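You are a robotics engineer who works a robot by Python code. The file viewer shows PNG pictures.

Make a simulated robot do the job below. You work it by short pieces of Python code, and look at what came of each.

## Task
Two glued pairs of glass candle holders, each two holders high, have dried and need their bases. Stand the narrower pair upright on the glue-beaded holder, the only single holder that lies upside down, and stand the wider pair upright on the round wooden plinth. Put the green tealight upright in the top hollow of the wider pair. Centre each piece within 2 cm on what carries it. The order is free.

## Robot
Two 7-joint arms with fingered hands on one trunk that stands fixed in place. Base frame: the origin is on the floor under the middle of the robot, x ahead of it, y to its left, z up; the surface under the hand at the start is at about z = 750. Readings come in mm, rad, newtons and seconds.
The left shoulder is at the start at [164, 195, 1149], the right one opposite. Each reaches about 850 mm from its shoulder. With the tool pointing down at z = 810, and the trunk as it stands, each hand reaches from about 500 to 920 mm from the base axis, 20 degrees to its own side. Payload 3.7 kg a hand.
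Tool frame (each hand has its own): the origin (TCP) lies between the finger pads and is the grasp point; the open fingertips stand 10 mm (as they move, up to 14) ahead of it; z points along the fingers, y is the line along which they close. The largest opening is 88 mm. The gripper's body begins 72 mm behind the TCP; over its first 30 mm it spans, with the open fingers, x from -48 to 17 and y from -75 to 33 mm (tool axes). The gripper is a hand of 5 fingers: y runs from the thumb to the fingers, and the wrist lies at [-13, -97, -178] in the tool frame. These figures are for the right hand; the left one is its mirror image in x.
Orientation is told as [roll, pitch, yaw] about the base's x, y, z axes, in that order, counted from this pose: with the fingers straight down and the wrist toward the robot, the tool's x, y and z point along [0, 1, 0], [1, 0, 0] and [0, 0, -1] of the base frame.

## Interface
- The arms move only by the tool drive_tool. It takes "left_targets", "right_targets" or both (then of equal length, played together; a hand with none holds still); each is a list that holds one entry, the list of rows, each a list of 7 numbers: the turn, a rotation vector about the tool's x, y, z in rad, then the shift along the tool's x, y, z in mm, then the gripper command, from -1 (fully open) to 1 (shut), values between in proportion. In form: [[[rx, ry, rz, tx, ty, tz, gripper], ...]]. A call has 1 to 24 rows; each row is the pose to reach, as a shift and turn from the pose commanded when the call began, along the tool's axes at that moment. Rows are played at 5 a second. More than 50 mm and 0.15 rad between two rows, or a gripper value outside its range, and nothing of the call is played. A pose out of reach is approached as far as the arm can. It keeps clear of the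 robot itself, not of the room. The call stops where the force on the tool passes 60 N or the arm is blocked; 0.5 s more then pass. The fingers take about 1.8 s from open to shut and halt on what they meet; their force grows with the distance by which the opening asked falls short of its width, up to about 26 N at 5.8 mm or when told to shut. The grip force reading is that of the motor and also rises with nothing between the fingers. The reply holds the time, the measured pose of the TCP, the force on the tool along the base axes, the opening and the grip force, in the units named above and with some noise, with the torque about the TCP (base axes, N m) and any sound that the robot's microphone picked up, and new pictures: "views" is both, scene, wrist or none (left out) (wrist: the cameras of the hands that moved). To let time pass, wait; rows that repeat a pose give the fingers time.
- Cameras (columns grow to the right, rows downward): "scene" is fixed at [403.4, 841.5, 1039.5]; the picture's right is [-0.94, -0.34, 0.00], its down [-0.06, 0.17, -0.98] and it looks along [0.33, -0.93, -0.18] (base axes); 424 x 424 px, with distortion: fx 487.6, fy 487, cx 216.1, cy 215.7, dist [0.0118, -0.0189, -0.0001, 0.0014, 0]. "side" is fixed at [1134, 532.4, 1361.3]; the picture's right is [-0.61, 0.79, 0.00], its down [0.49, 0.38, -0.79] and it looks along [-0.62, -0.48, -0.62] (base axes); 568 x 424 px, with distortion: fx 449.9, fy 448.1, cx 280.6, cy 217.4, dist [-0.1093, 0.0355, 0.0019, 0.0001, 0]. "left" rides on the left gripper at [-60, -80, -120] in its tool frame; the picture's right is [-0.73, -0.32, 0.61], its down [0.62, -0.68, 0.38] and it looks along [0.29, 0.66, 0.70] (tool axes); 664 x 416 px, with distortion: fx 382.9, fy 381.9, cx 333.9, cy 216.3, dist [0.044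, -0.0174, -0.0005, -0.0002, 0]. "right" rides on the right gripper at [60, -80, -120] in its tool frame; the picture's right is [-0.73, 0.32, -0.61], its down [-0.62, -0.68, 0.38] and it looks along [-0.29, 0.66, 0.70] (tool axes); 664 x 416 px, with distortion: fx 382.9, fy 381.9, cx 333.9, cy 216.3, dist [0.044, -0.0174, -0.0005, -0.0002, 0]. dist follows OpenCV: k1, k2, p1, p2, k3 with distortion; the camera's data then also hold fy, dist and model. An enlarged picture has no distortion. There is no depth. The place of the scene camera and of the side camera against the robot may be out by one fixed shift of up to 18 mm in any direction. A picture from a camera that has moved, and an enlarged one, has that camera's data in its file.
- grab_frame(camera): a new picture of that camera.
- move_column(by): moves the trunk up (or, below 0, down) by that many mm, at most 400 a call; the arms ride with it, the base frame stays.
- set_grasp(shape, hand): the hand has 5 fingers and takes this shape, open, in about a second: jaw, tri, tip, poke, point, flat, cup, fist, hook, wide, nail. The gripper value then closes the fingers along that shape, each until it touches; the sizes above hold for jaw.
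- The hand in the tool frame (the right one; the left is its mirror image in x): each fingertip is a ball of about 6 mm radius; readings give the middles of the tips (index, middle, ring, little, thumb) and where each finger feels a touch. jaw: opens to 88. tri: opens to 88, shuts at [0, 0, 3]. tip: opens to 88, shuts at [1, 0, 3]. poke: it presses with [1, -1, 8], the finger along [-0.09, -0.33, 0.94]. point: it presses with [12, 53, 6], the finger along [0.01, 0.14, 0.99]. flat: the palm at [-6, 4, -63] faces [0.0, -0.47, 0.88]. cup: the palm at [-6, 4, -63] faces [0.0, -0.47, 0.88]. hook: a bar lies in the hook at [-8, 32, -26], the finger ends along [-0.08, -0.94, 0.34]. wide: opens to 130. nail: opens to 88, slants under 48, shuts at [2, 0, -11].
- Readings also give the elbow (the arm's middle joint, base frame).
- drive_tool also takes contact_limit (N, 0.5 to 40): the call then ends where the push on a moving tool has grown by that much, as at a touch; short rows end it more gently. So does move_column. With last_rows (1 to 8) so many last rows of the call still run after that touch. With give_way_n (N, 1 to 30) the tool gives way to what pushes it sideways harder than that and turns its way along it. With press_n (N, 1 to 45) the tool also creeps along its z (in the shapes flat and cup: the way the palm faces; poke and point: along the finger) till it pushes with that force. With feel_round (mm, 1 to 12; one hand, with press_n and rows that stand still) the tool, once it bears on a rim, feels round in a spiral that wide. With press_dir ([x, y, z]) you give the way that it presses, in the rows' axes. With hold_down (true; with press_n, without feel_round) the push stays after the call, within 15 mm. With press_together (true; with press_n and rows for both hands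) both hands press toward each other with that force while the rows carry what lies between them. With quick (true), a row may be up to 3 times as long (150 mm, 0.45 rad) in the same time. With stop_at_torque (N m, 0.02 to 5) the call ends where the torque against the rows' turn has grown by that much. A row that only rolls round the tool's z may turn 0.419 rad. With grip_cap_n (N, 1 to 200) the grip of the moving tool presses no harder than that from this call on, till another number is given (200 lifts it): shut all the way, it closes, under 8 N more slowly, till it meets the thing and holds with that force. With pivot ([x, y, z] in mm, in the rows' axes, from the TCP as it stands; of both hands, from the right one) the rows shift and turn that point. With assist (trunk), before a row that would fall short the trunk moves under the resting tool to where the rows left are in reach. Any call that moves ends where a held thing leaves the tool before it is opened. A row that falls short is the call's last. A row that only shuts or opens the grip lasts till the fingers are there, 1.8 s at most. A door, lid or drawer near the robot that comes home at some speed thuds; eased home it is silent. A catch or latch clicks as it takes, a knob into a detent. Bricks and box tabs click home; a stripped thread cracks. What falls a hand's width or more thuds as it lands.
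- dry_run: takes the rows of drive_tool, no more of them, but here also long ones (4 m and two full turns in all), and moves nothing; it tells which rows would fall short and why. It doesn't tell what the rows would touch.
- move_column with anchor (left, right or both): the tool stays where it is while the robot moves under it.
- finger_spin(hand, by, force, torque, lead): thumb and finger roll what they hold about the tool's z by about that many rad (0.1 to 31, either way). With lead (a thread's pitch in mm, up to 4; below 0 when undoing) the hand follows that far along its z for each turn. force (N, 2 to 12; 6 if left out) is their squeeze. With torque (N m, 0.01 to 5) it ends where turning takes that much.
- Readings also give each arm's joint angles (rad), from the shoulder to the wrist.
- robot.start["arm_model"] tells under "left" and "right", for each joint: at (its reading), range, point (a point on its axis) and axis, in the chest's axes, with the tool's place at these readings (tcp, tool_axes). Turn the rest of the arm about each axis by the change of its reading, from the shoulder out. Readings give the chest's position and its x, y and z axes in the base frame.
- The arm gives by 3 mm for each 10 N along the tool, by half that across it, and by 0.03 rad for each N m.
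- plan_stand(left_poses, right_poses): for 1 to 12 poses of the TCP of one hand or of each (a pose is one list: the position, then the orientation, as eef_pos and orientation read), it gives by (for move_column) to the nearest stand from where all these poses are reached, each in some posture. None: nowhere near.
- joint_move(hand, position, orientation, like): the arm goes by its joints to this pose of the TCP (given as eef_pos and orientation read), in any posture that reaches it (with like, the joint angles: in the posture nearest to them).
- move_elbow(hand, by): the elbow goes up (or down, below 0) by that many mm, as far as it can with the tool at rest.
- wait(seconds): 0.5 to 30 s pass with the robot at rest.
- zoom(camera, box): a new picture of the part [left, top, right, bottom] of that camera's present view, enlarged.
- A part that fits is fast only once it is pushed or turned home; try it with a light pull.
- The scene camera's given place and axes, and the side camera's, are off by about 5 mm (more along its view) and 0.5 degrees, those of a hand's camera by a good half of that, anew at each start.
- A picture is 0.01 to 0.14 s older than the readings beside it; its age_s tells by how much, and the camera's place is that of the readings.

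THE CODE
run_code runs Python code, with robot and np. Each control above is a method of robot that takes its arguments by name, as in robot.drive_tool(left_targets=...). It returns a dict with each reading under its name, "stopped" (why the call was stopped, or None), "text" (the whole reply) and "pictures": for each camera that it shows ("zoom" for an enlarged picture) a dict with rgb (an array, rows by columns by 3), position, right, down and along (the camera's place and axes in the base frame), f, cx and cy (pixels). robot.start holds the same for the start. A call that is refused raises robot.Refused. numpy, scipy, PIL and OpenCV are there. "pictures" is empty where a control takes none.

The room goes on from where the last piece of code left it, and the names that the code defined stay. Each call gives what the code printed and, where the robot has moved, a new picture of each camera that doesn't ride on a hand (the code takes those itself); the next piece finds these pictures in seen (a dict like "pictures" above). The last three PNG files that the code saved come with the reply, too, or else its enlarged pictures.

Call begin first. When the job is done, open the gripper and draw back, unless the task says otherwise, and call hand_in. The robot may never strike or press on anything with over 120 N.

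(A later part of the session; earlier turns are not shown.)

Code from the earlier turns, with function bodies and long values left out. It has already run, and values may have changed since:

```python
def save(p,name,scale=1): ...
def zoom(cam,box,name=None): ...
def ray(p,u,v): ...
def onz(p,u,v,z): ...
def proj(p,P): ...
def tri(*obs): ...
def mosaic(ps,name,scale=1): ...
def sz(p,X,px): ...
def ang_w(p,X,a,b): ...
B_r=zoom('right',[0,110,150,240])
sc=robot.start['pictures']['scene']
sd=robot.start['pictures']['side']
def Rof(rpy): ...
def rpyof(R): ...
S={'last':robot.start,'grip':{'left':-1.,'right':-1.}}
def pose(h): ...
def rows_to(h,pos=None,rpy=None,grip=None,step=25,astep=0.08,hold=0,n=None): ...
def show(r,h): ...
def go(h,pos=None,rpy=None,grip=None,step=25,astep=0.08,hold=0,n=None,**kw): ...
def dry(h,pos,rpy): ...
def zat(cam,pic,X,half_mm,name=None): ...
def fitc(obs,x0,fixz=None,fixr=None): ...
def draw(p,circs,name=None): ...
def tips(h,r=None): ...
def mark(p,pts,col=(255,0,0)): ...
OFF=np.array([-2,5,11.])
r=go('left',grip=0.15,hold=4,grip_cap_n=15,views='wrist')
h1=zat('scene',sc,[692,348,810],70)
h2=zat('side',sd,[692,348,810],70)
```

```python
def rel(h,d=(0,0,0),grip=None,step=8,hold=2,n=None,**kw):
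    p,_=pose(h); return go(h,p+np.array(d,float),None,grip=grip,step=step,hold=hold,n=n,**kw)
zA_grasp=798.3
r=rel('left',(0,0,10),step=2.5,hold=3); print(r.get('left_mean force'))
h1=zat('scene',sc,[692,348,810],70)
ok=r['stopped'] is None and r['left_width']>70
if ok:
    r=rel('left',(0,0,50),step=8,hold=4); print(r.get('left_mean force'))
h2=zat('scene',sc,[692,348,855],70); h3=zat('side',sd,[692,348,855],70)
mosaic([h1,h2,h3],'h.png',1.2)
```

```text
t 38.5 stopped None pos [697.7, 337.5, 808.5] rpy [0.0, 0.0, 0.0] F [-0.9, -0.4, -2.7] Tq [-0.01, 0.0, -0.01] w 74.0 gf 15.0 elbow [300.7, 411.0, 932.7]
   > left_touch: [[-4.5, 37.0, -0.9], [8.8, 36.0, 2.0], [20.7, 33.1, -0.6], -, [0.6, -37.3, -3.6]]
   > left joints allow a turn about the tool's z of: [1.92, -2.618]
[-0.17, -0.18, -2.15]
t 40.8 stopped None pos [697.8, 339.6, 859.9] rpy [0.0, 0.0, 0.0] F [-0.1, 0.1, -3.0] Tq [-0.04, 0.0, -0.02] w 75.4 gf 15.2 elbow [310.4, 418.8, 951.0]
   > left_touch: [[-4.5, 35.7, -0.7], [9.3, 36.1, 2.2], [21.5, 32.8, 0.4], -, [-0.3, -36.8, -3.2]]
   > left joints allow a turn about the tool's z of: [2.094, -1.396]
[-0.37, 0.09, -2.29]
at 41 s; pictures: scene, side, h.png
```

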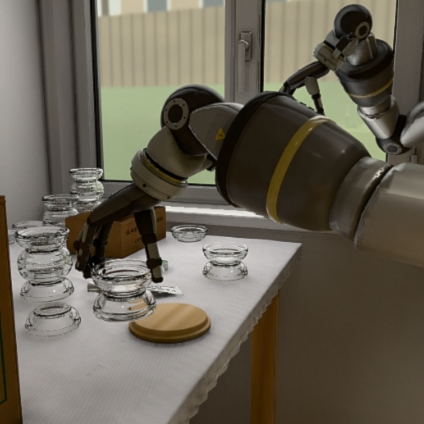

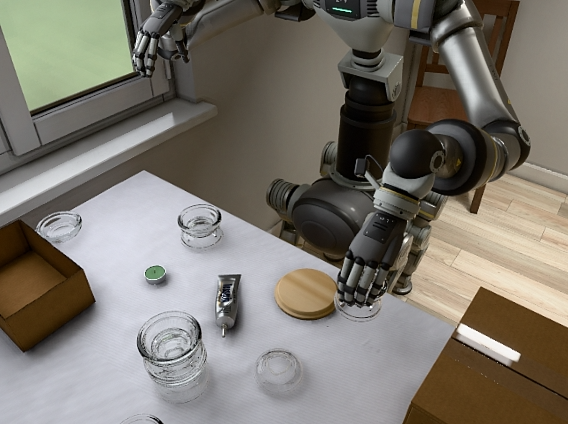

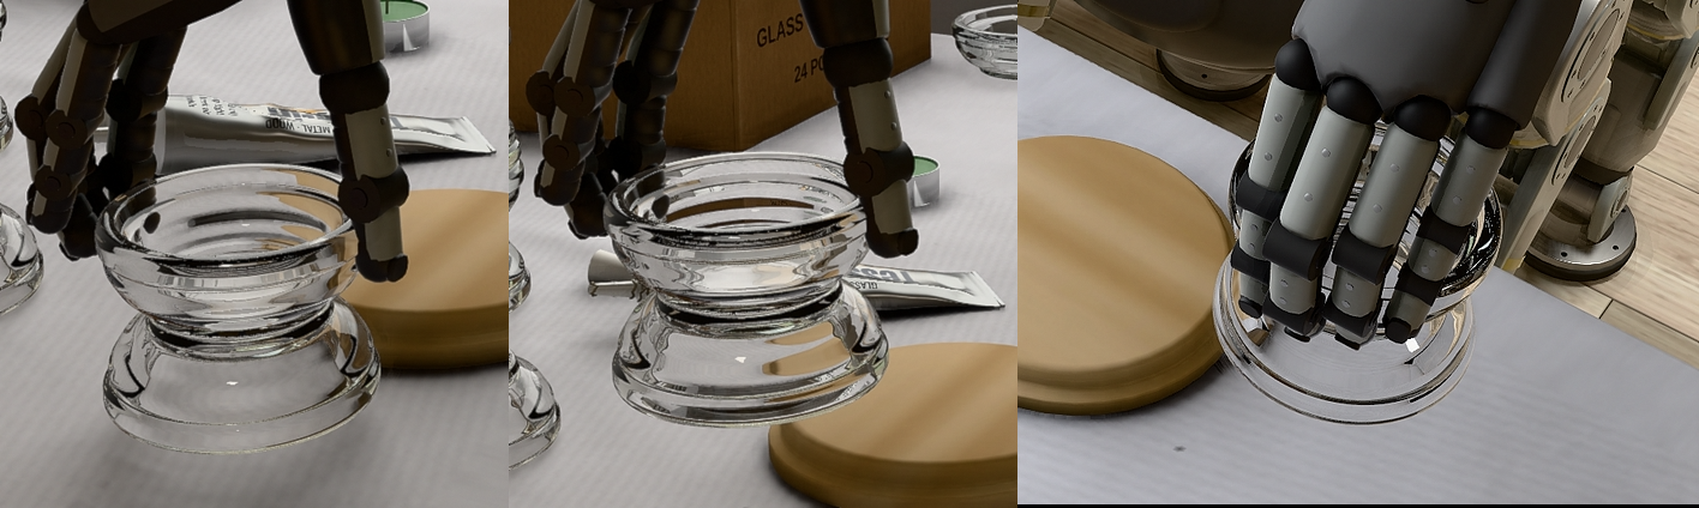

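```python
r=go('left',[840,293,860],[0,0,0],step=10,hold=4,views='wrist'); print(r.get('left_mean force'))
L5=r['pictures']['left']
H_sc=zat('scene',sc,[839,303,812],70); H_sd=zat('side',sd,[839,303,812],66)
mosaic([H_sc,H_sd],'h.png',1.6)
H_l=zat('left',L5,[840,296,790],60,'l.png')
```

```text
t 44.7 stopped None pos [840.2, 291.7, 858.4] rpy [0.0, 0.0, 0.0] F [0.4, -0.1, -2.3] Tq [-0.03, -0.01, 0.02] w 75.6 gf 14.7 elbow [438.7, 318.4, 999.6]
   > left_touch: [[-5.1, 36.1, -0.6], [9.2, 35.7, 2.6], [20.8, 33.1, 0.5], -, [0.0, -36.9, -3.2]]
   > left joints allow a turn about the tool's z of: [0.698, -1.222]
[0.33, -0.28, -2.13]
at 45 s; pictures: scene, side, h.png, l.png
```

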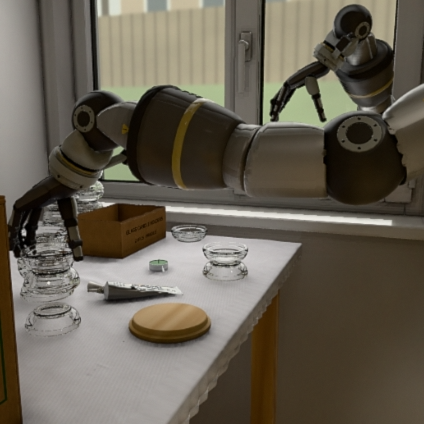

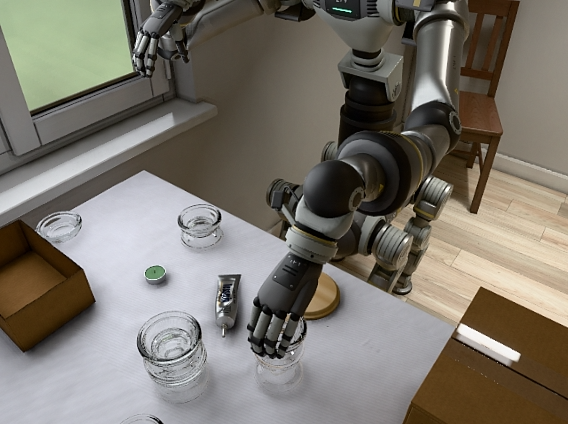

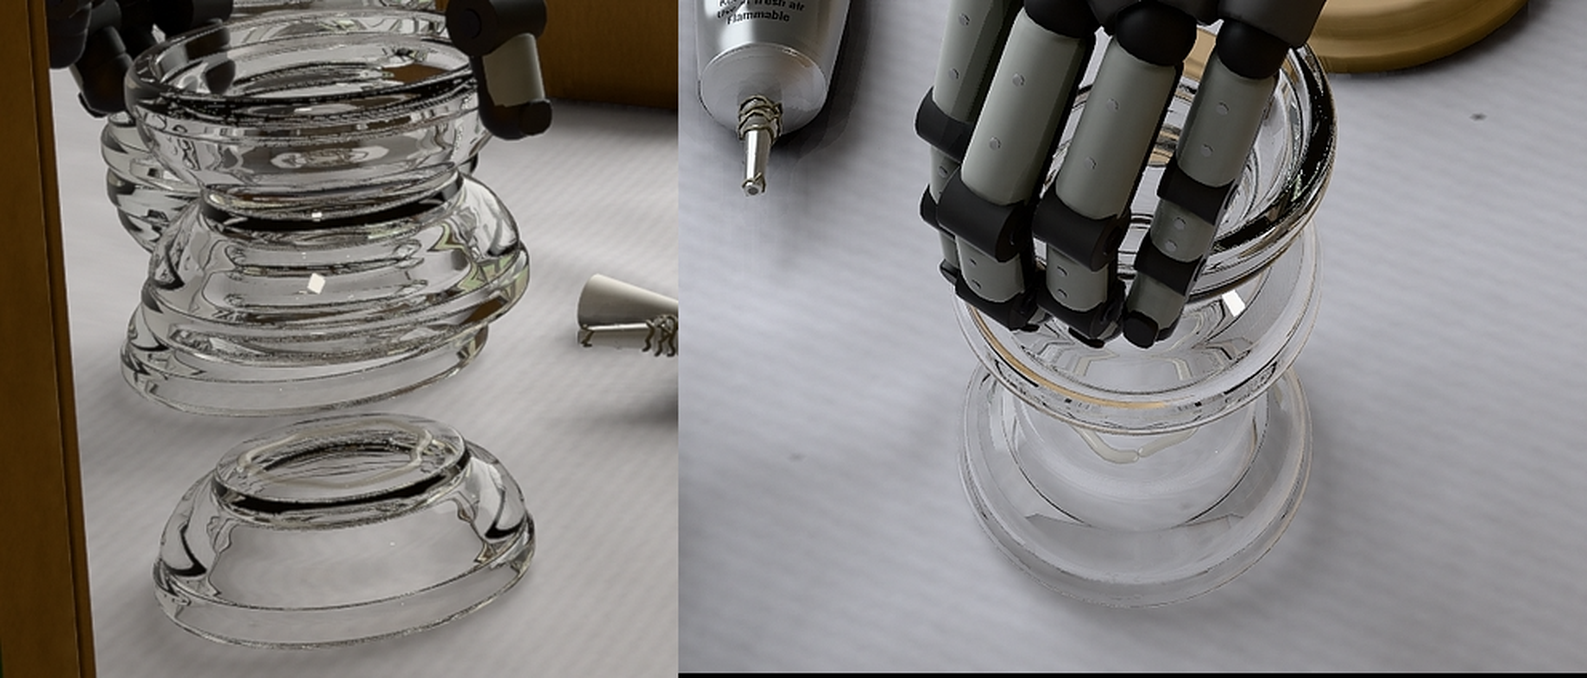

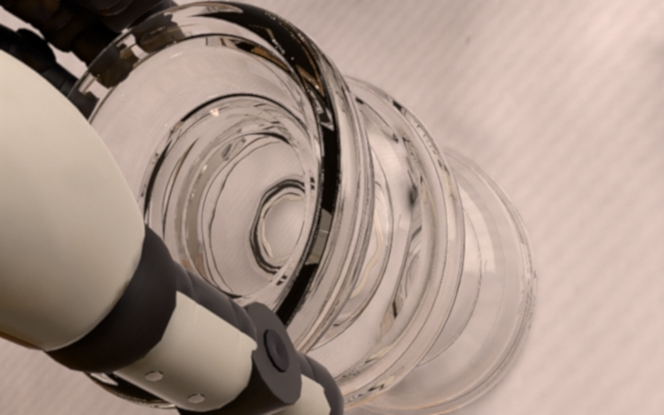

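```python
s=1.6
def q(pts,dx=0): return [(u/s-dx,v/s) for u,v in pts]
g_sc=q([(153,598),(175,632),(270,648),(400,636),(490,605),(535,555)])
g_sd=q([(958,460),(975,525),(1040,585),(1140,607),(1230,585),(1295,520),(1311,445)],424)
a_sc=q([(141,300),(165,340),(260,365),(400,350),(490,320),(529,268)])
a_sd=q([(956,300),(990,370),(1060,418),(1145,434),(1230,412),(1295,355),(1322,280)],424)
print('G',fitc([(H_sc,g_sc),(H_sd,g_sd)],[839,303,762,37.5]),fitc([(H_sc,g_sc),(H_sd,g_sd)],[839,303,762,37.5],fixr=37.5))
print('A',fitc([(H_sc,a_sc),(H_sd,a_sd)],[839,303,822,37.5]),fitc([(H_sc,a_sc),(H_sd,a_sd)],[839,303,822,37.5],fixr=37.5))
print(tri((H_sc,344/s,577/s),(H_sd,1135/s-424,455/s)),tri((H_sc,335/s,284/s),(H_sd,1139/s-424,285/s)))
gl=[(447,148),(490,180),(525,230),(538,290),(522,345),(490,392),(450,413)]
al=[(345,75),(390,95),(430,135),(458,195),(465,250),(450,315),(415,368),(370,400)]
print('hand G',fitc([(H_l,gl)],[839,295,755,37.5],fixz=756),fitc([(H_l,gl)],[839,295,755,37.5],fixr=37.5)); print('hand A',fitc([(H_l,al)],[839,295,816,37.5],fixz=816),fitc([(H_l,al)],[839,295,816,37.5],fixr=37.5))
```

```text
G (array([838.1, 302.7, 761.8,  36.2]), 3.1) (array([837.6, 302.3, 762.5,  37.5]), 3.24)
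A (array([835.8, 302.3, 822. ,  36.2]), 3.69) (array([835.2, 301.8, 822.4,  37.5]), 3.84)
(array([838.93853621, 303.20537048, 763.4228247 ]), [3.571973901589279, 3.5719739015895544]) (array([838.30633878, 303.38711445, 826.24762356]), [1.810194351381667, 1.8101943513817642])
hand G (array([834.3, 297.2, 756. ,  38.6]), 0.35) (array([832.2, 295.4, 762.4,  37.5]), 0.34)
hand A (array([833.6, 296. , 816. ,  38.8]), 0.27) (array([831.1, 294. , 821.5,  37.5]), 0.26)
at 45 s; pictures: none, as the robot has not moved
```

```python
r=go('left',[841.3,292.6,835],[0,0,0],step=5,hold=3); print(r.get('left_mean force'))
h1=zat('scene',sc,[839,303,805],62)
r=rel('left',(0,0,-22),n=22,hold=0,contact_limit=2.5)
r2=robot.wait(seconds=1); S['last']=r2; show(r2,'left'); print(r2.get('left_mean force'))
h2=zat('scene',sc,[839,303,805],62); h3=zat('side',sd,[839,303,805],62)
mosaic([h1,h2,h3],'h.png',1.3)
```

```text
t 46.4 stopped None pos [839.2, 293.0, 834.8] rpy [0.0, 0.0, 0.0] F [-0.5, -0.4, -1.7] Tq [0.0, 0.03, -0.02] w 75.6 gf 14.6 elbow [436.1, 309.5, 994.9]
   > left_touch: [[-4.8, 35.5, -0.2], [8.6, 35.5, 3.4], [20.8, 32.4, 0.2], -, [0.8, -38.8, -3.5]]
   > left joints allow a turn about the tool's z of: [0.524, -1.047]
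[-0.23, -0.01, -2.64]
t 50.9 stopped stopped in row 20 (left hand): the force on the tool changed by as much as was asked; the commanded pose now lies on the row's line, as far along as the tool got pos [841.9, 293.1, 819.0] rpy [0.0, -0.002, 0.0] F [-0.3, 0.3, -1.6] Tq [-0.03, -0.01, -0.03] w 75.6 gf 14.7 elbow [436.6, 307.7, 987.7]
   > left_touch: [[-5.4, 35.6, -1.4], [10.0, 36.4, 3.2], [21.0, 31.3, 0.5], -, [0.0, -36.8, -2.4]]
   > left joints allow a turn about the tool's z of: [0.524, -1.047]
   > stopped in row 20 (left hand): the force on the tool changed by as much as was asked; the commanded pose now lies on the row's line, as far along as the tool got
t 51.9 stopped None pos [841.9, 293.2, 819.0] rpy [0.0, -0.002, 0.0] F [0.2, -0.4, -1.6] Tq [0.01, -0.05, 0.01] w 75.6 gf 15.2 elbow [436.6, 307.7, 987.7]
   > left_touch: [[-5.1, 36.3, -1.2], [10.2, 35.8, 2.7], [21.3, 32.0, 1.2], -, [-0.3, -37.3, -2.6]]
[0.12, -0.1, -1.59]
at 52 s; pictures: scene, side, h.png
```

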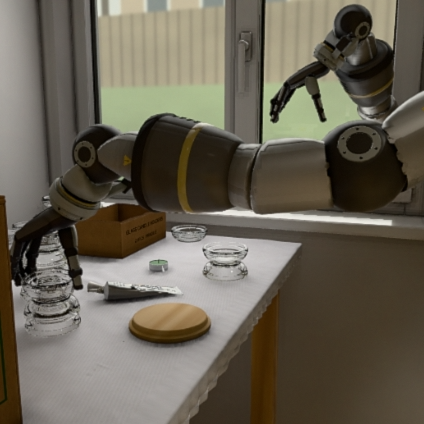

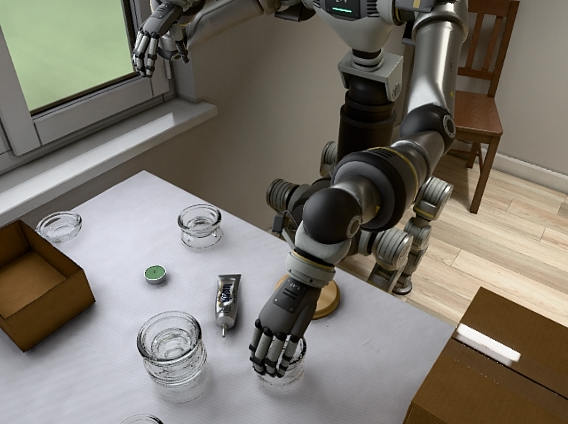

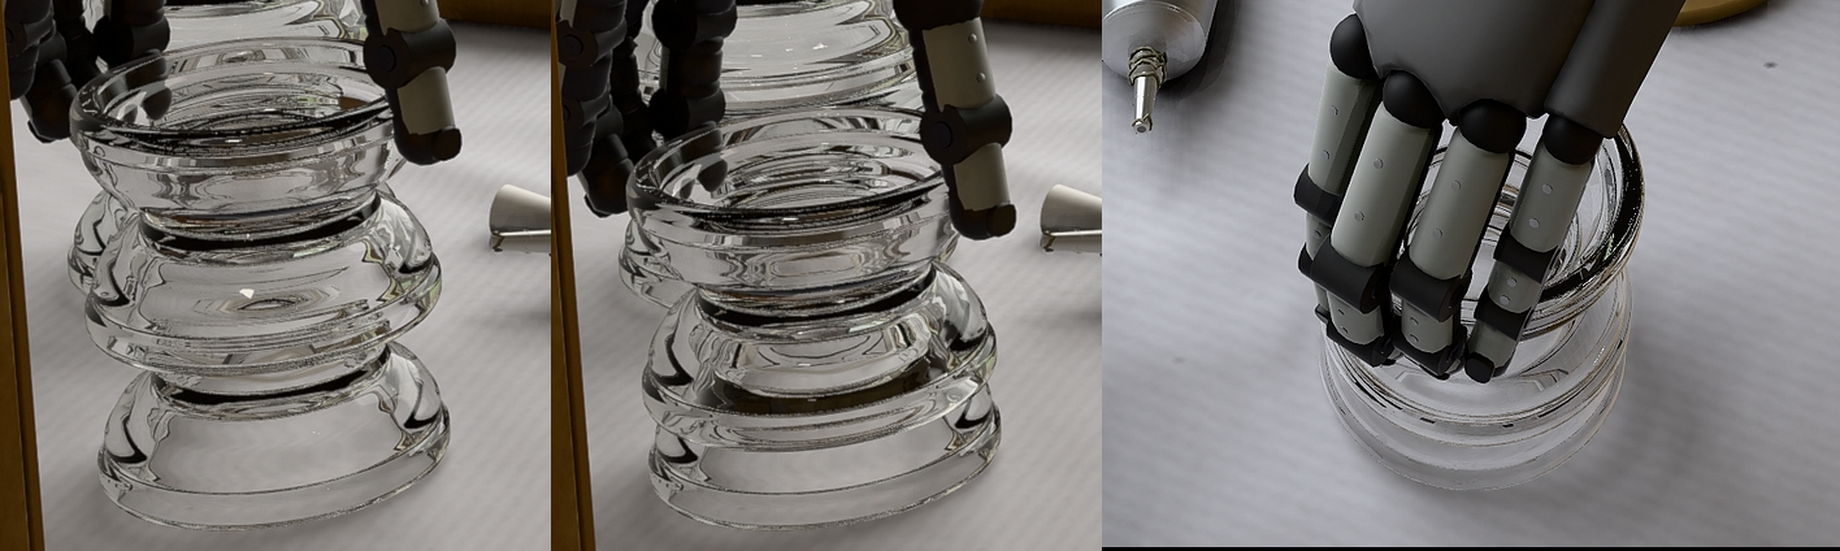

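```python
def step_tool(h,d,grip=None,n=1,hold=2,**kw):
    # shift (base axes) from the commanded pose
    _,Ra=pose(h); t=Ra.T@np.array(d,float); g=S['grip'][h] if grip is None else grip
    rows=[[0,0,0,*map(float,t*s),float(g)] for s in np.arange(1,n+1)/n]; rows+= [rows[-1]]*hold
    r=robot.drive_tool(**{h+'_targets':[rows]},**kw); S['last']=r; S['grip'][h]=g; show(r,h); print('   mean',r.get(h+'_mean force')); return r
for i in range(6):
    r=step_tool('left',(0,0,-0.6),hold=4)
    if r['left_mean force'][2]>0.3: break
h2=zat('scene',sc,[839,303,805],62); h3=zat('side',sd,[839,303,805],62)
mosaic([h2,h3],'h.png',1.3)
```

```text
t 52.9 stopped None pos [842.0, 293.1, 818.9] rpy [0.0, -0.002, 0.0] F [0.1, -1.0, -0.5] Tq [-0.01, -0.03, 0.0] w 75.6 gf 15.3 elbow [433.8, 307.7, 991.0]
   > left_touch: [[-4.5, 35.5, -0.9], [9.7, 36.0, 2.9], [21.1, 31.0, 0.9], -, [0.4, -37.0, -3.1]]
   > left joints allow a turn about the tool's z of: [0.524, -1.047]
   mean [-0.23, 0.06, -0.59]
t 54.0 stopped None pos [842.0, 293.2, 818.8] rpy [0.0, -0.002, 0.0] F [0.3, -0.3, 0.5] Tq [0.0, -0.03, 0.04] w 75.6 gf 15.0 elbow [436.6, 309.0, 988.8]
   > left_touch: [[-4.7, 35.6, -0.9], [9.3, 36.1, 2.7], [20.7, 32.1, 1.4], -, [-0.3, -36.7, -2.8]]
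   > left joints allow a turn about the tool's z of: [0.524, -1.047]
   mean [0.02, 0.05, 0.06]
t 55.1 stopped None pos [842.0, 293.1, 818.6] rpy [0.0, -0.002, 0.0] F [0.7, 0.8, 2.0] Tq [0.01, -0.02, -0.01] w 75.5 gf 14.9 elbow [434.7, 305.7, 989.4]
   > left_touch: [[-5.2, 35.9, -1.0], [9.9, 36.4, 2.8], [20.4, 31.8, 1.2], -, [-0.2, -37.0, -3.4]]
   > left joints allow a turn about the tool's z of: [0.524, -1.047]
   mean [0.27, 0.39, 1.97]
at 55 s; pictures: scene, side, h.png
```

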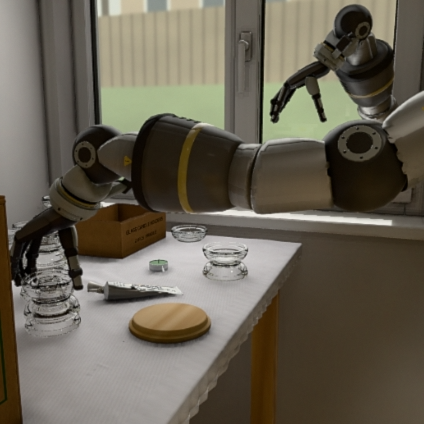

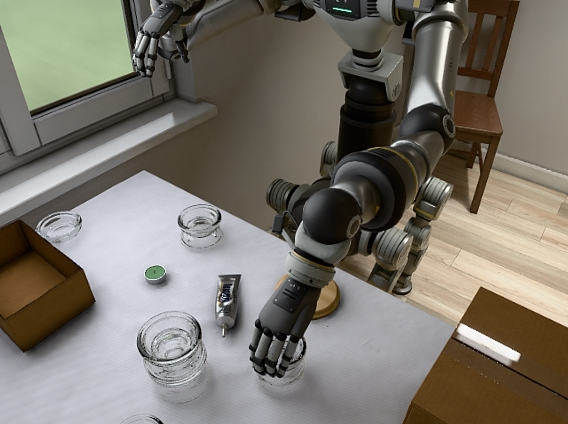

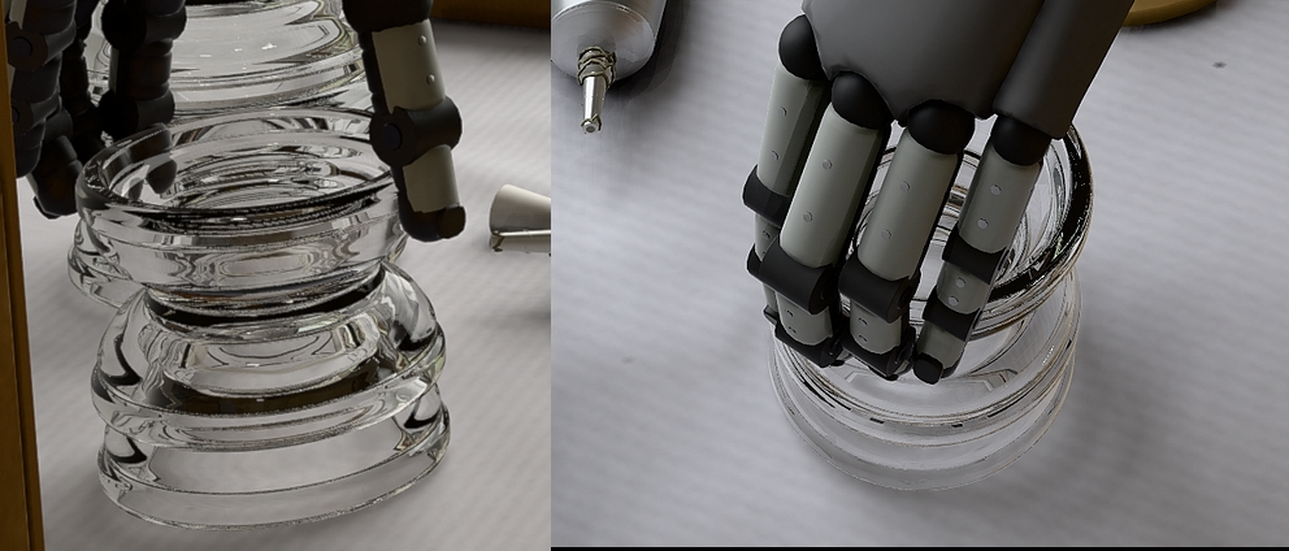

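```python
r=step_tool('left',(0,0,0.4),hold=1)
r=step_tool('left',(0,0,0),grip=-0.3,hold=2)
r=step_tool('left',(0,0,0),grip=-0.6,hold=2)
h1=zat('scene',sc,[839,303,805],62)
if not r.get('left_touch') or all(t is None or isinstance(t,str) for t in r['left_touch']):
    r=step_tool('left',(0,0,30),n=6,hold=0)
    r=step_tool('left',(-20,0,70),n=5,hold=1)
h2=zat('scene',sc,[839,303,805],62); h3=zat('side',sd,[839,303,805],62)
mosaic([h1,h2,h3],'h.png',1.3)
```

```text
t 55.6 stopped None pos [842.0, 293.0, 818.7] rpy [0.0, -0.002, 0.0] F [1.1, -0.1, 2.0] Tq [0.0, -0.02, 0.0] w 75.5 gf 14.7 elbow [433.5, 308.3, 991.0]
   > left_touch: [[-4.9, 35.8, -0.8], [9.8, 36.2, 3.1], [21.3, 32.3, 1.0], -, [-0.6, -36.8, -2.7]]
   > left joints allow a turn about the tool's z of: [0.524, -1.047]
   mean None
t 57.7 stopped None pos [840.2, 294.0, 815.7] rpy [0.0, 0.0, 0.0] F [-0.5, -0.9, 0.9] Tq [0.0, 0.0, -0.01] w 84.6 gf 0.1 elbow [433.5, 308.3, 991.0]
   > left joints allow a turn about the tool's z of: [0.524, -1.047]
   mean [0.01, 0.06, 0.42]
t 59.1 stopped None pos [840.2, 294.1, 815.6] rpy [0.0, 0.0, 0.0] F [0.3, -0.6, 0.5] Tq [0.03, -0.02, 0.03] w 99.5 gf 0.1 elbow [433.5, 308.3, 991.0]
   > left joints allow a turn about the tool's z of: [0.524, -1.047]
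   mean [-0.05, -0.02, -0.08]
t 60.5 stopped None pos [839.8, 293.3, 846.0] rpy [0.001, 0.0, 0.0] F [-0.6, 0.1, -0.6] Tq [-0.01, 0.01, -0.04] w 99.4 gf 0.1 elbow [437.8, 311.7, 998.9]
   > left joints allow a turn about the tool's z of: [0.524, -1.047]
   mean None
t 62.0 stopped None pos [820.9, 293.2, 917.3] rpy [0.0, -0.002, 0.0] F [-0.5, 0.2, 0.4] Tq [0.03, -0.02, 0.01] w 99.4 gf 0.0 elbow [429.8, 333.8, 1004.6]
   > left joints allow a turn about the tool's z of: [0.873, -1.396]
   mean None
at 62 s; pictures: scene, side, h.png
```

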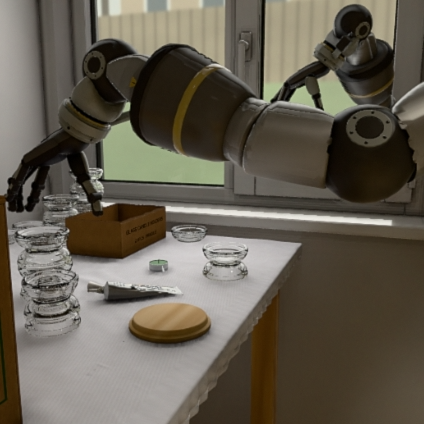

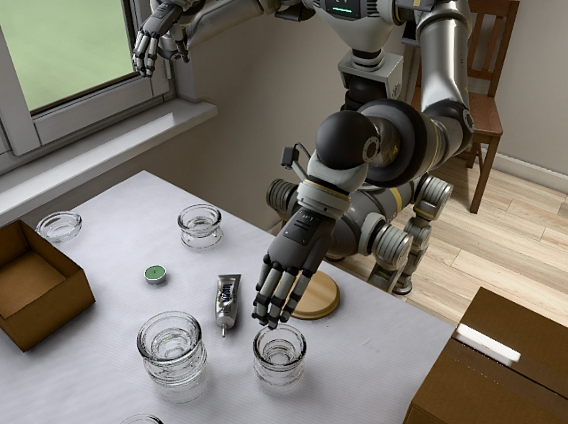

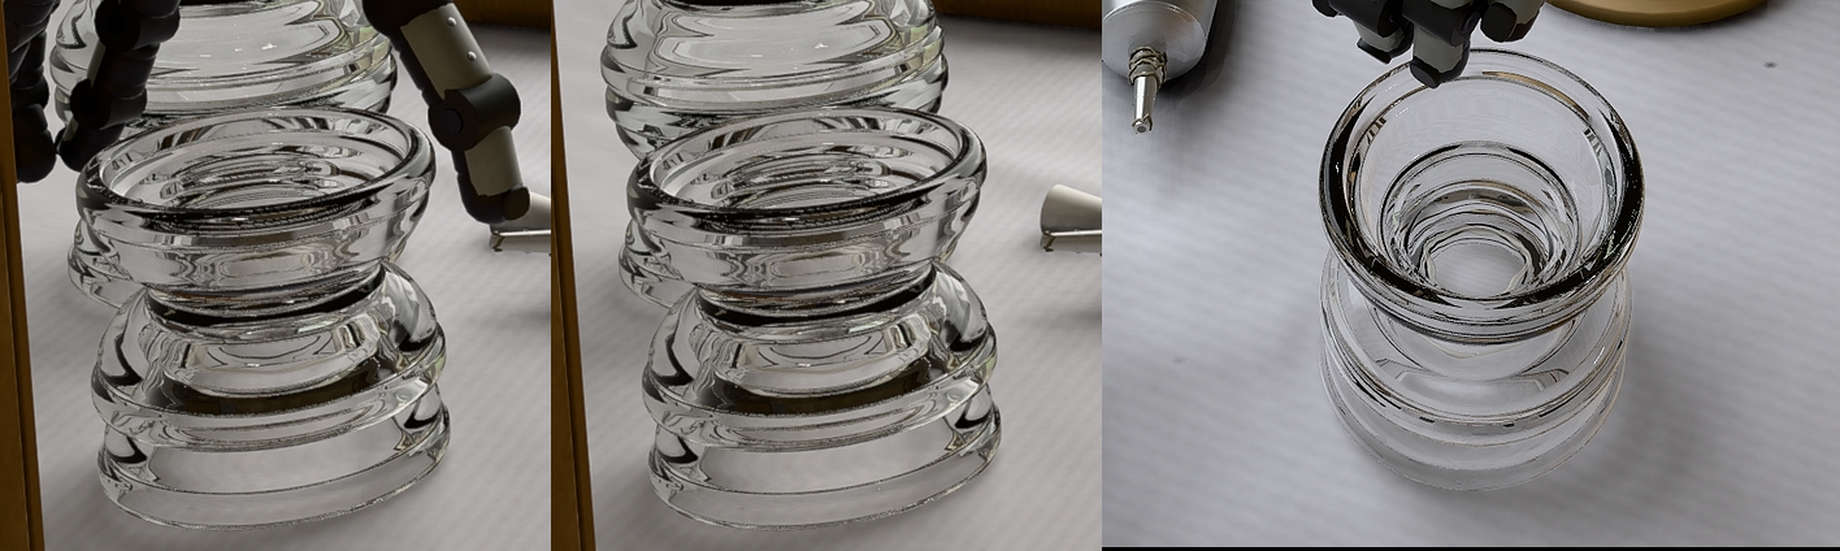

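```python
r=go('left',[700,320,1000],[0,0,0],step=30)
r=go('left',[540,380,1070],[0,0,0],step=30,hold=1)
r=robot.set_grasp(shape='wide',hand='right'); S['last']=r
r=go('right',[688,-14,920],[0,0,0],step=25,grip=-0.85)
r=go('right',[688,-14,860],[0,0,0],step=12,hold=3,views='wrist')
R1=r['pictures']['right']; tp=tips('right'); print(tp)
B_r1=zat('right',R1,[688,-18,790],62,'b.png')
h_sc=zat('scene',sc,[687,-10,835],90); h_sd=zat('side',sd,[687,-10,835],85)
mosaic([mark(h_sc,tp+OFF),mark(h_sd,tp+OFF)],'h.png',1.6)
save(mark(R1,tp),'r.png',1.5)
```

```text
t 63.5 stopped None pos [699.3, 319.1, 999.5] rpy [0.0, 0.0, 0.002] F [-0.1, -0.3, -0.6] Tq [-0.02, 0.02, 0.01] w 99.4 gf 0.0 elbow [364.8, 411.1, 994.9]
   > left joints allow a turn about the tool's z of: [2.094, -2.793]
t 65.5 stopped None pos [540.2, 379.7, 1069.3] rpy [-0.002, 0.001, 0.0] F [-0.2, 0.5, 1.0] Tq [0.0, -0.02, -0.02] w 99.4 gf 0.0 elbow [235.7, 505.5, 1049.0]
   > left joints allow a turn about the tool's z of: [2.094, -0.873]
t 68.9 stopped None pos [689.2, -14.3, 919.6] rpy [-0.002, 0.001, 0.001] F [1.3, 0.4, -0.2] Tq [0.03, -0.04, 0.01] w 121.4 gf 0.0 elbow [450.4, -281.6, 998.3]
   > right joints allow a turn about the tool's z of: [2.269, -2.793]
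t 70.5 stopped None pos [687.6, -14.0, 860.3] rpy [0.0, 0.001, 0.001] F [0.2, -0.2, -0.3] Tq [0.01, -0.02, -0.01] w 121.4 gf 0.1 elbow [432.7, -283.5, 973.5]
   > right joints allow a turn about the tool's z of: [0.873, -2.618]
[[752.2024354   -8.73539494 867.93539616]
 [753.41723419 -23.33418744 868.13419606]
 [754.23493339 -37.63337689 871.53339436]
 [748.26383938 -50.93935464 887.13938656]
 [621.40886619 -14.26619126 868.96619569]]
at 71 s; pictures: scene, side, b.png, h.png, r.png
```

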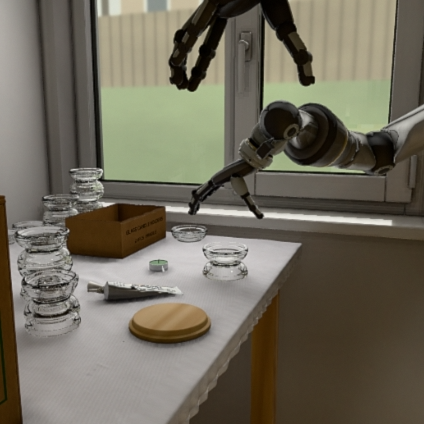

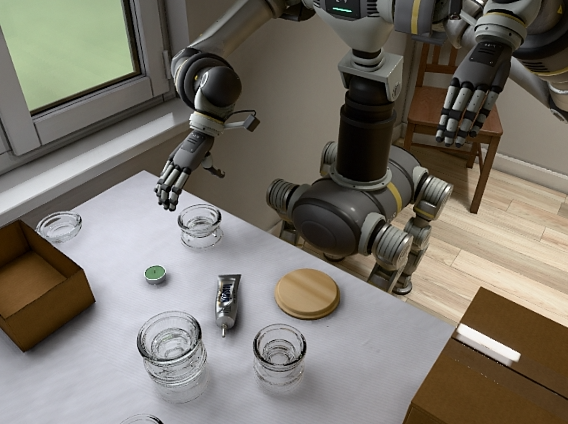

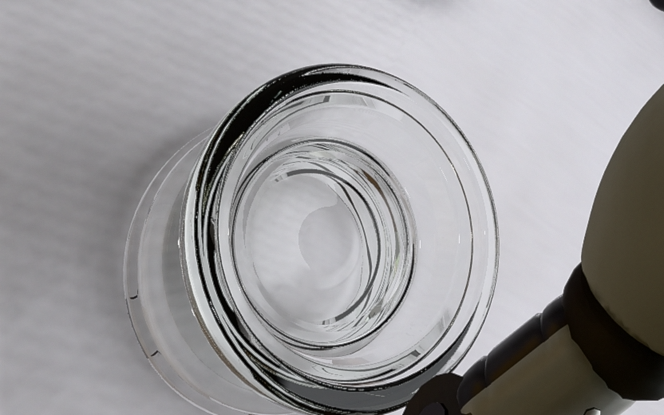

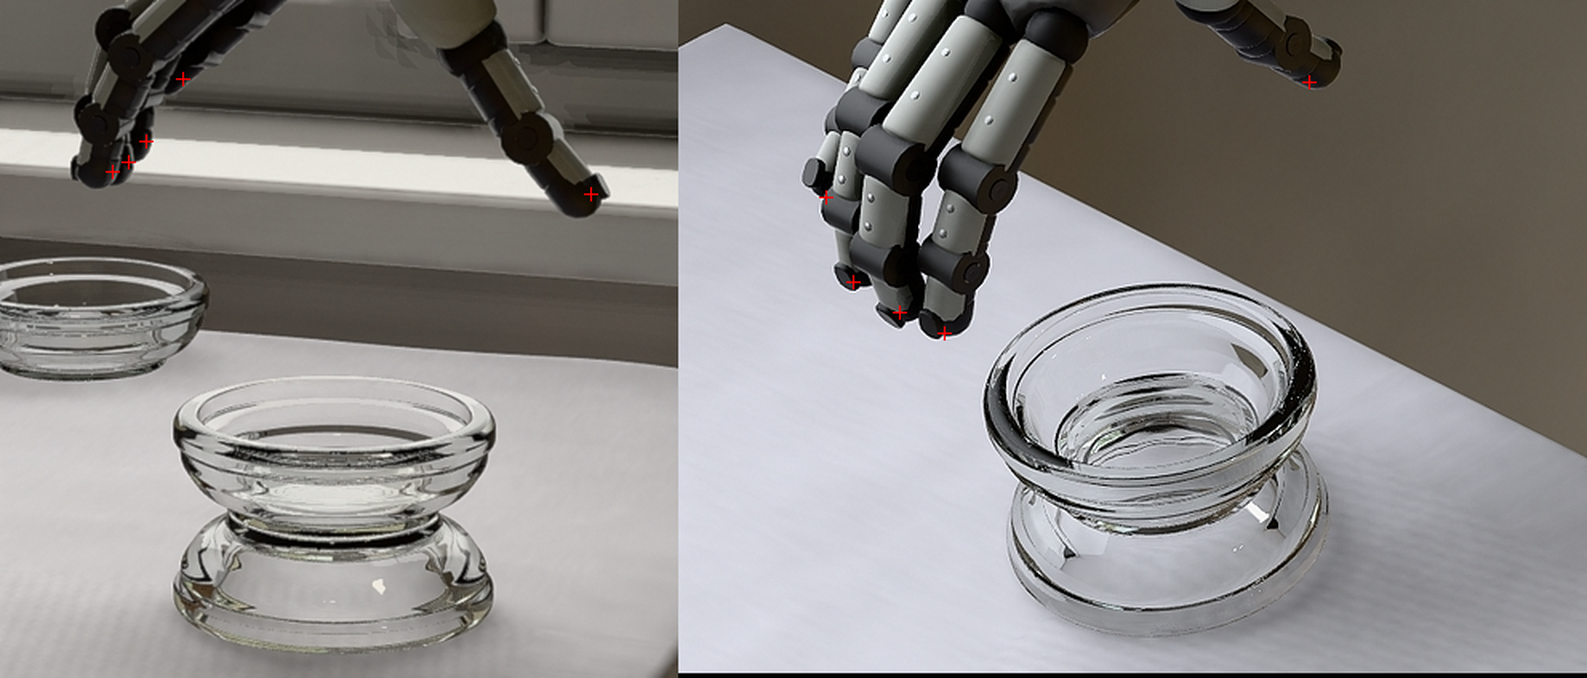

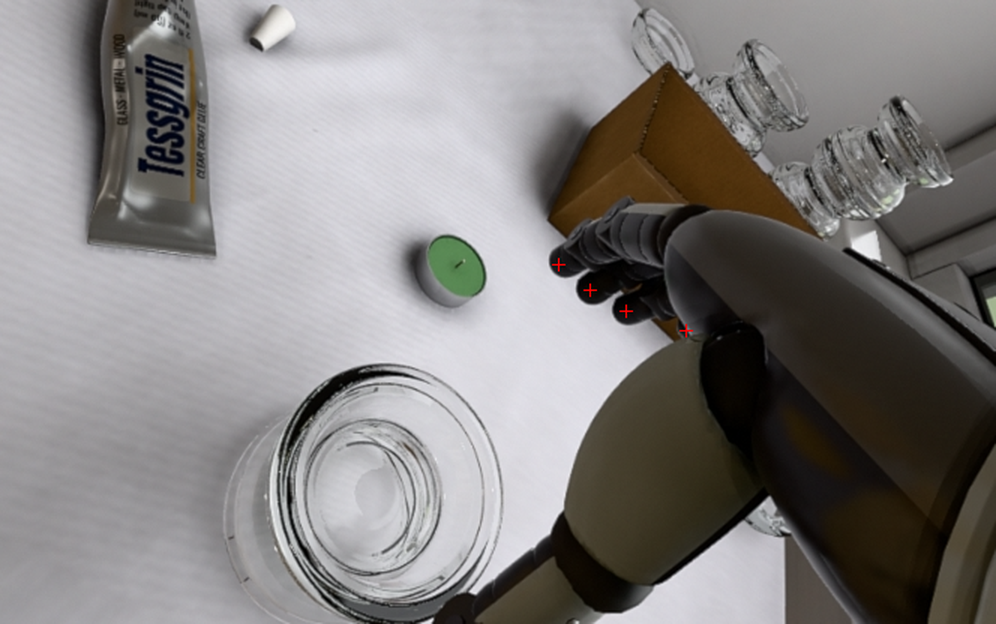

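```python
s=1.6
offs=[]
for nm,a,b,i in (('index',(97,170),(948,318),0),('thumb',(580,196),(1318,68),4)):
    X,e=tri((h_sc,a[0]/s,a[1]/s),(h_sd,b[0]/s-424,b[1]/s)); print(nm,X-tp[i],e); offs.append(X-tp[i])
OFFB=np.mean(offs,0)
X,e=tri((h_sc,334/s,420/s),(h_sd,1149/s-424,386/s)); print('B top',X,X-OFFB,e)
b1=[(196,200),(212,135),(260,88),(330,64),(400,79),(460,130),(492,195),(499,250),(488,310),(455,370),(370,414),(280,400),(225,345),(200,280)]
b0=[(u-664,v) for u,v in [(737,150),(760,90),(820,50),(900,39),(1000,60),(1075,120),(1108,200),(1085,260),(1020,297),(950,304),(850,275),(770,220)]]
print(fitc([(B_r1,b1)],[688,-18,805,43],fixr=43),fitc([(B_r,b0)],[688,-18,805,43],fixr=43),fitc([(B_r,b0),(B_r1,b1)],[688,-18,805,43]))
bb=[(210,130),(165,165),(135,215),(122,275),(135,335),(170,390),(210,413)]
print('bot',fitc([(B_r1,bb)],[688,-18,755,43],fixr=43))
inner=[(232,240),(245,180),(290,145),(320,141),(375,160),(410,215),(414,250),(395,310),(350,345),(300,345),(255,305)]
for z in (780,785,790,795): print('floor',fitc([(B_r1,inner)],[688,-18,z,25],fixz=z))
T_r1=zat('right',R1,[822,-9,760],30,'t.png')
```

```text
index [-0.77377333  8.28236164 14.10227225] [3.0146953252223887, 3.0146953252224424]
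thumb [-1.64573904  8.48324561 13.18762884] [2.9081084327502675, 2.90810843275027]
B top [687.07965599  -9.56992444 816.59204883] [688.28941217 -17.95272806 802.94709829] [3.269445185769075, 3.2694451857693654]
(array([690.2, -19.6, 802.5,  43. ]), 0.43) (array([696.4, -18.9, 793.5,  43. ]), 1.09) (array([691.9, -20.5, 800.6,  42.8]), 1.22)
bot (array([688.7, -18.7, 755. ,  43. ]), 0.21)
floor (array([691.7, -20.7, 780. ,  27.5]), 0.5)
floor (array([689.6, -19. , 785. ,  26.8]), 0.49)
floor (array([687.5, -17.4, 790. ,  26.1]), 0.48)
floor (array([685.4, -15.7, 795. ,  25.4]), 0.47)
at 71 s; pictures: t.png
```

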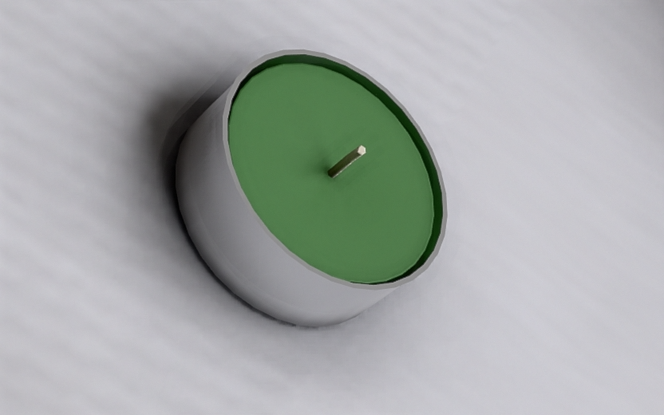

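```python
r=go('right',[689,-14.5,818],[0,0,0],step=6,hold=3,views='wrist')
h1=zat('scene',sc,[687,-10,815],80); h2=zat('side',sd,[687,-10,815],75)
mosaic([h1,h2],'h.png',1.4); save(draw(r['pictures']['right'],[(690.2,-19.6,802.5,43)]),'r.png',1.5)
```

```text
t 72.8 stopped None pos [689.5, -15.8, 818.3] rpy [0.0, 0.001, 0.001] F [0.5, 0.3, 0.6] Tq [-0.03, -0.03, -0.01] w 121.4 gf 0.0 elbow [421.2, -279.5, 956.9]
   > right joints allow a turn about the tool's z of: [2.094, -2.443]
at 73 s; pictures: scene, side, h.png, r.png
```

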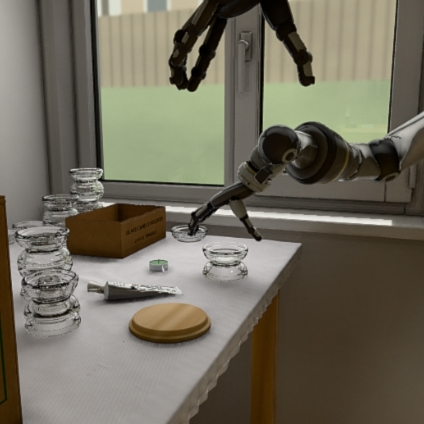

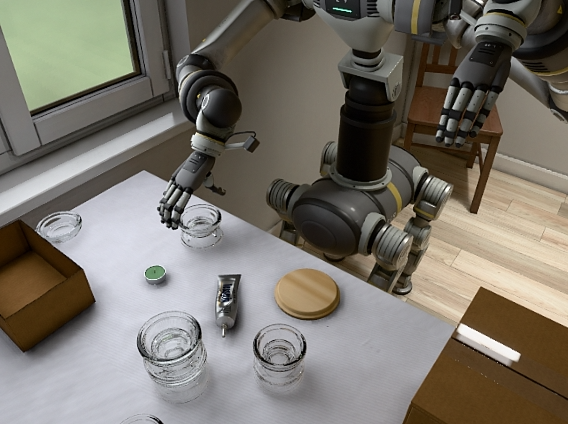

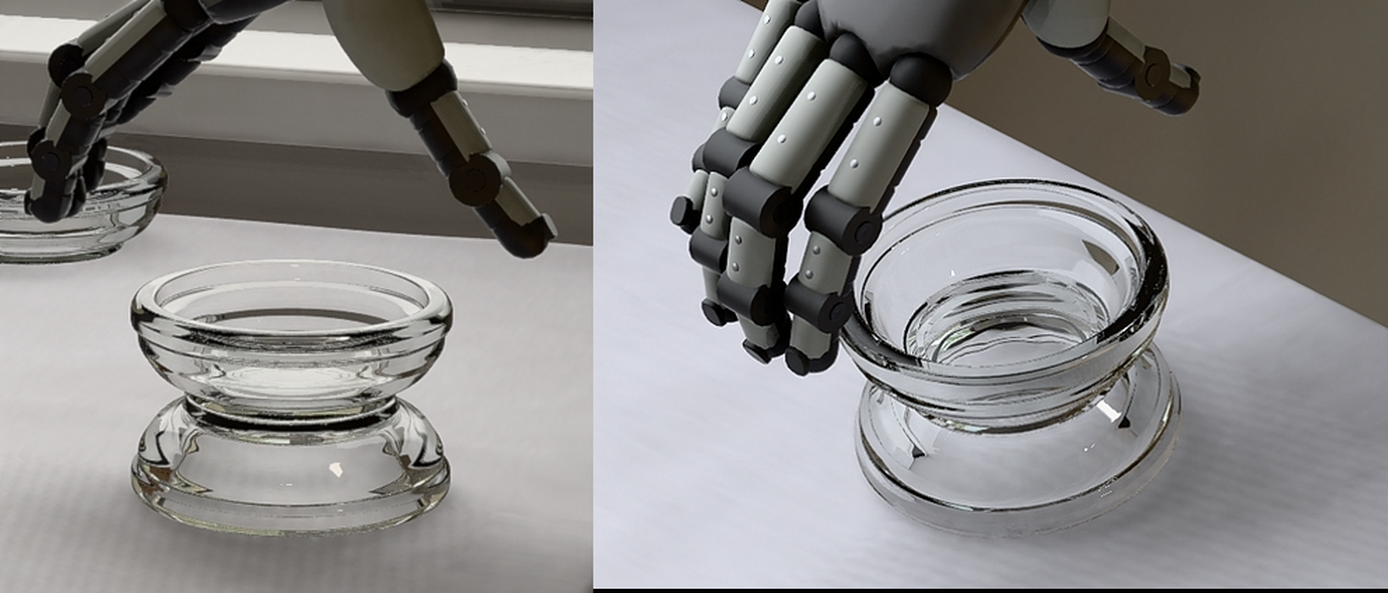

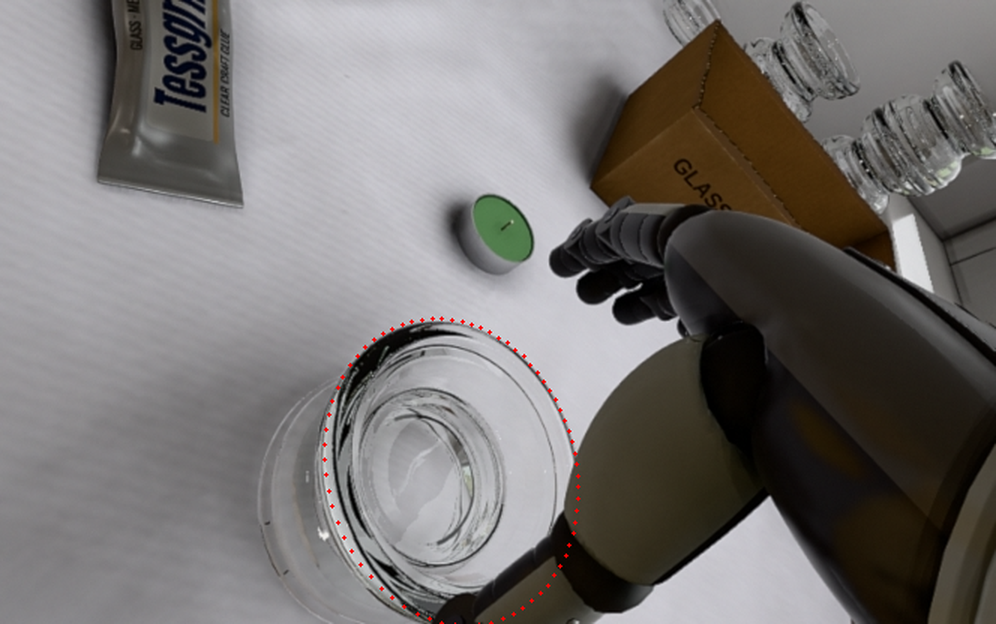

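```python
r=step_tool('right',(-0.5,1,797.5-818.3),n=5,hold=2)
r=step_tool('right',(0,0,0),grip=-0.52,hold=2); print(tips('right'))
h1=zat('scene',sc,[687,-10,815],70); h2=zat('side',sd,[687,-10,815],70)
mosaic([h1,h2],'h.png',1.5)
```

```text
t 74.3 stopped None pos [688.2, -15.1, 797.1] rpy [0.0, 0.001, 0.001] F [-0.5, -0.5, 0.3] Tq [0.0, -0.01, -0.06] w 121.4 gf 0.0 elbow [419.5, -280.2, 948.7]
   > right joints allow a turn about the tool's z of: [1.92, -2.443]
   mean [0.03, -0.25, -0.08]
t 75.9 stopped None pos [688.4, -15.0, 797.4] rpy [0.0, 0.001, 0.001] F [0.1, 0.1, 0.2] Tq [0.02, 0.01, 0.02] w 98.7 gf 0.0 elbow [416.8, -278.9, 946.1]
   > right joints allow a turn about the tool's z of: [1.92, -2.443]
   mean [-0.17, -0.01, -0.03]
[[743.2959451   -9.24510119 799.04509916]
 [743.8089446  -24.04459559 797.24460006]
 [744.22554419 -37.84418589 800.04419866]
 [740.95594748 -50.64746189 817.64748986]
 [631.9025565  -15.05649746 799.95649874]]
at 76 s; pictures: scene, side, h.png
```

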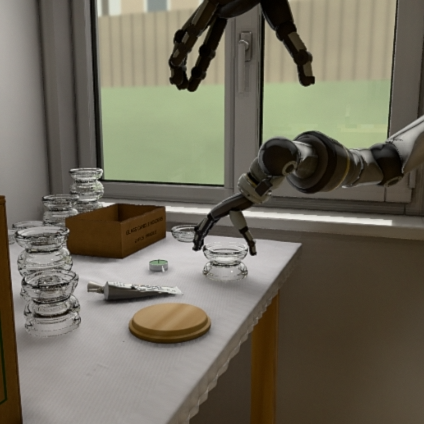

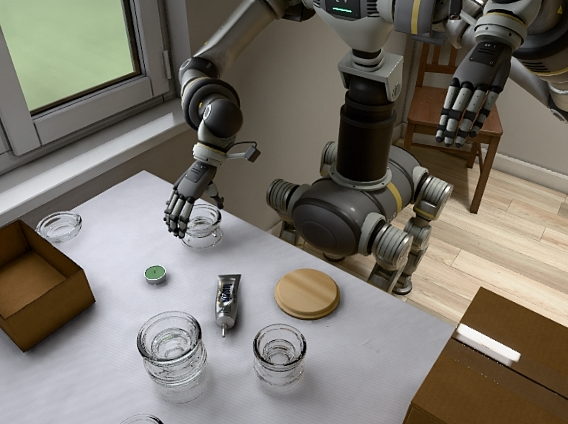

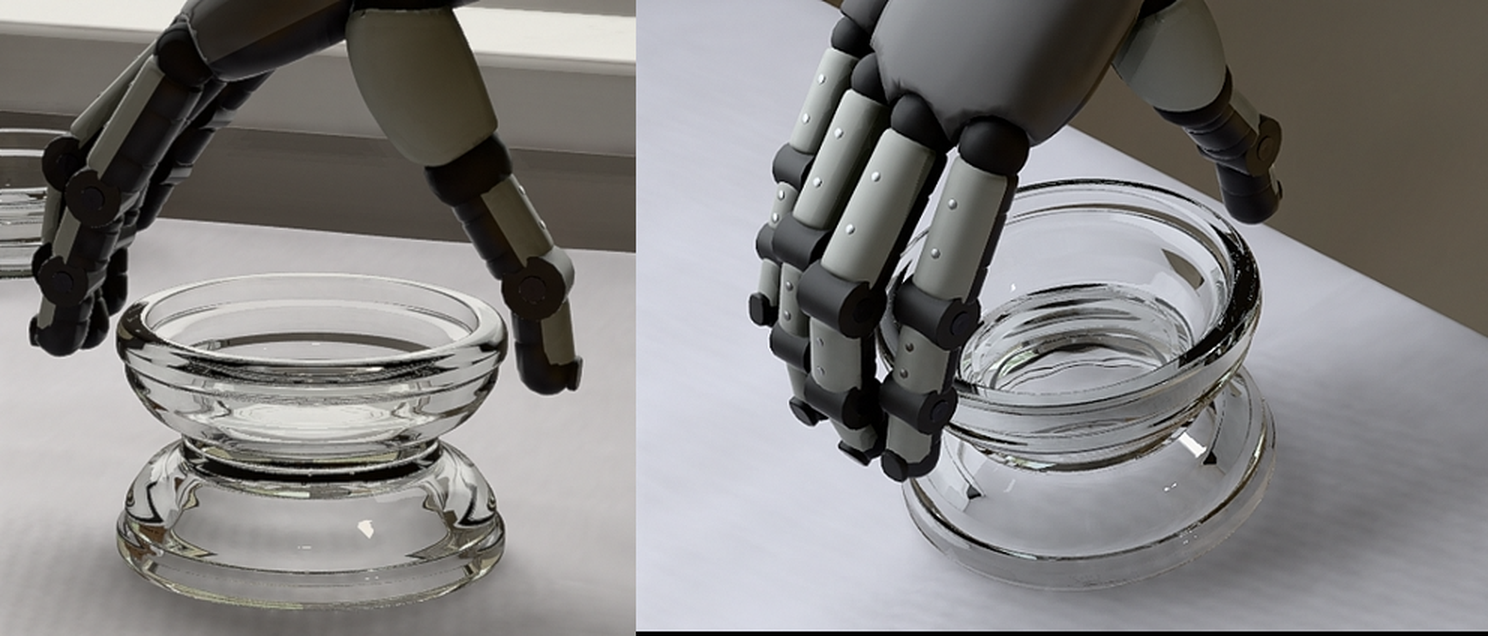

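```python
r=step_tool('right',(0,0,0),grip=0.0,hold=4,grip_cap_n=17); print(r['right_fingertips'])
pB_grasp=np.array(r['right_eef_pos'])
h1=zat('scene',sc,[687,-10,815],70)
if 80<r['right_width']<90:
    r=step_tool('right',(0,0,10),n=4,hold=4)
h2=zat('scene',sc,[687,-10,815],70); h3=zat('side',sd,[687,-10,815],70)
mosaic([h1,h2,h3],'h.png',1.3)
```

```text
t 77.9 stopped None pos [688.4, -14.9, 797.6] rpy [0.0, 0.005, 0.002] F [0.0, 1.5, 0.5] Tq [0.01, 0.17, -0.02] w 76.3 gf 17.0 elbow [416.8, -278.9, 946.1]
   > right_touch: [[5.9, 40.3, -3.0], [-9.5, 39.5, 1.8], [-21.6, 38.6, -1.0], -, [0.2, -43.8, -3.9]]
   > right joints allow a turn about the tool's z of: [1.92, -2.443]
   mean [0.11, 0.26, 0.33]
[[5.4, 43.0, 2.3], [-9.9, 44.0, 2.4], [-23.3, 41.8, 0.3], [-36.7, 38.6, -11.9], [1.2, -48.2, 1.5]]
at 78 s; pictures: scene, side, h.png
```

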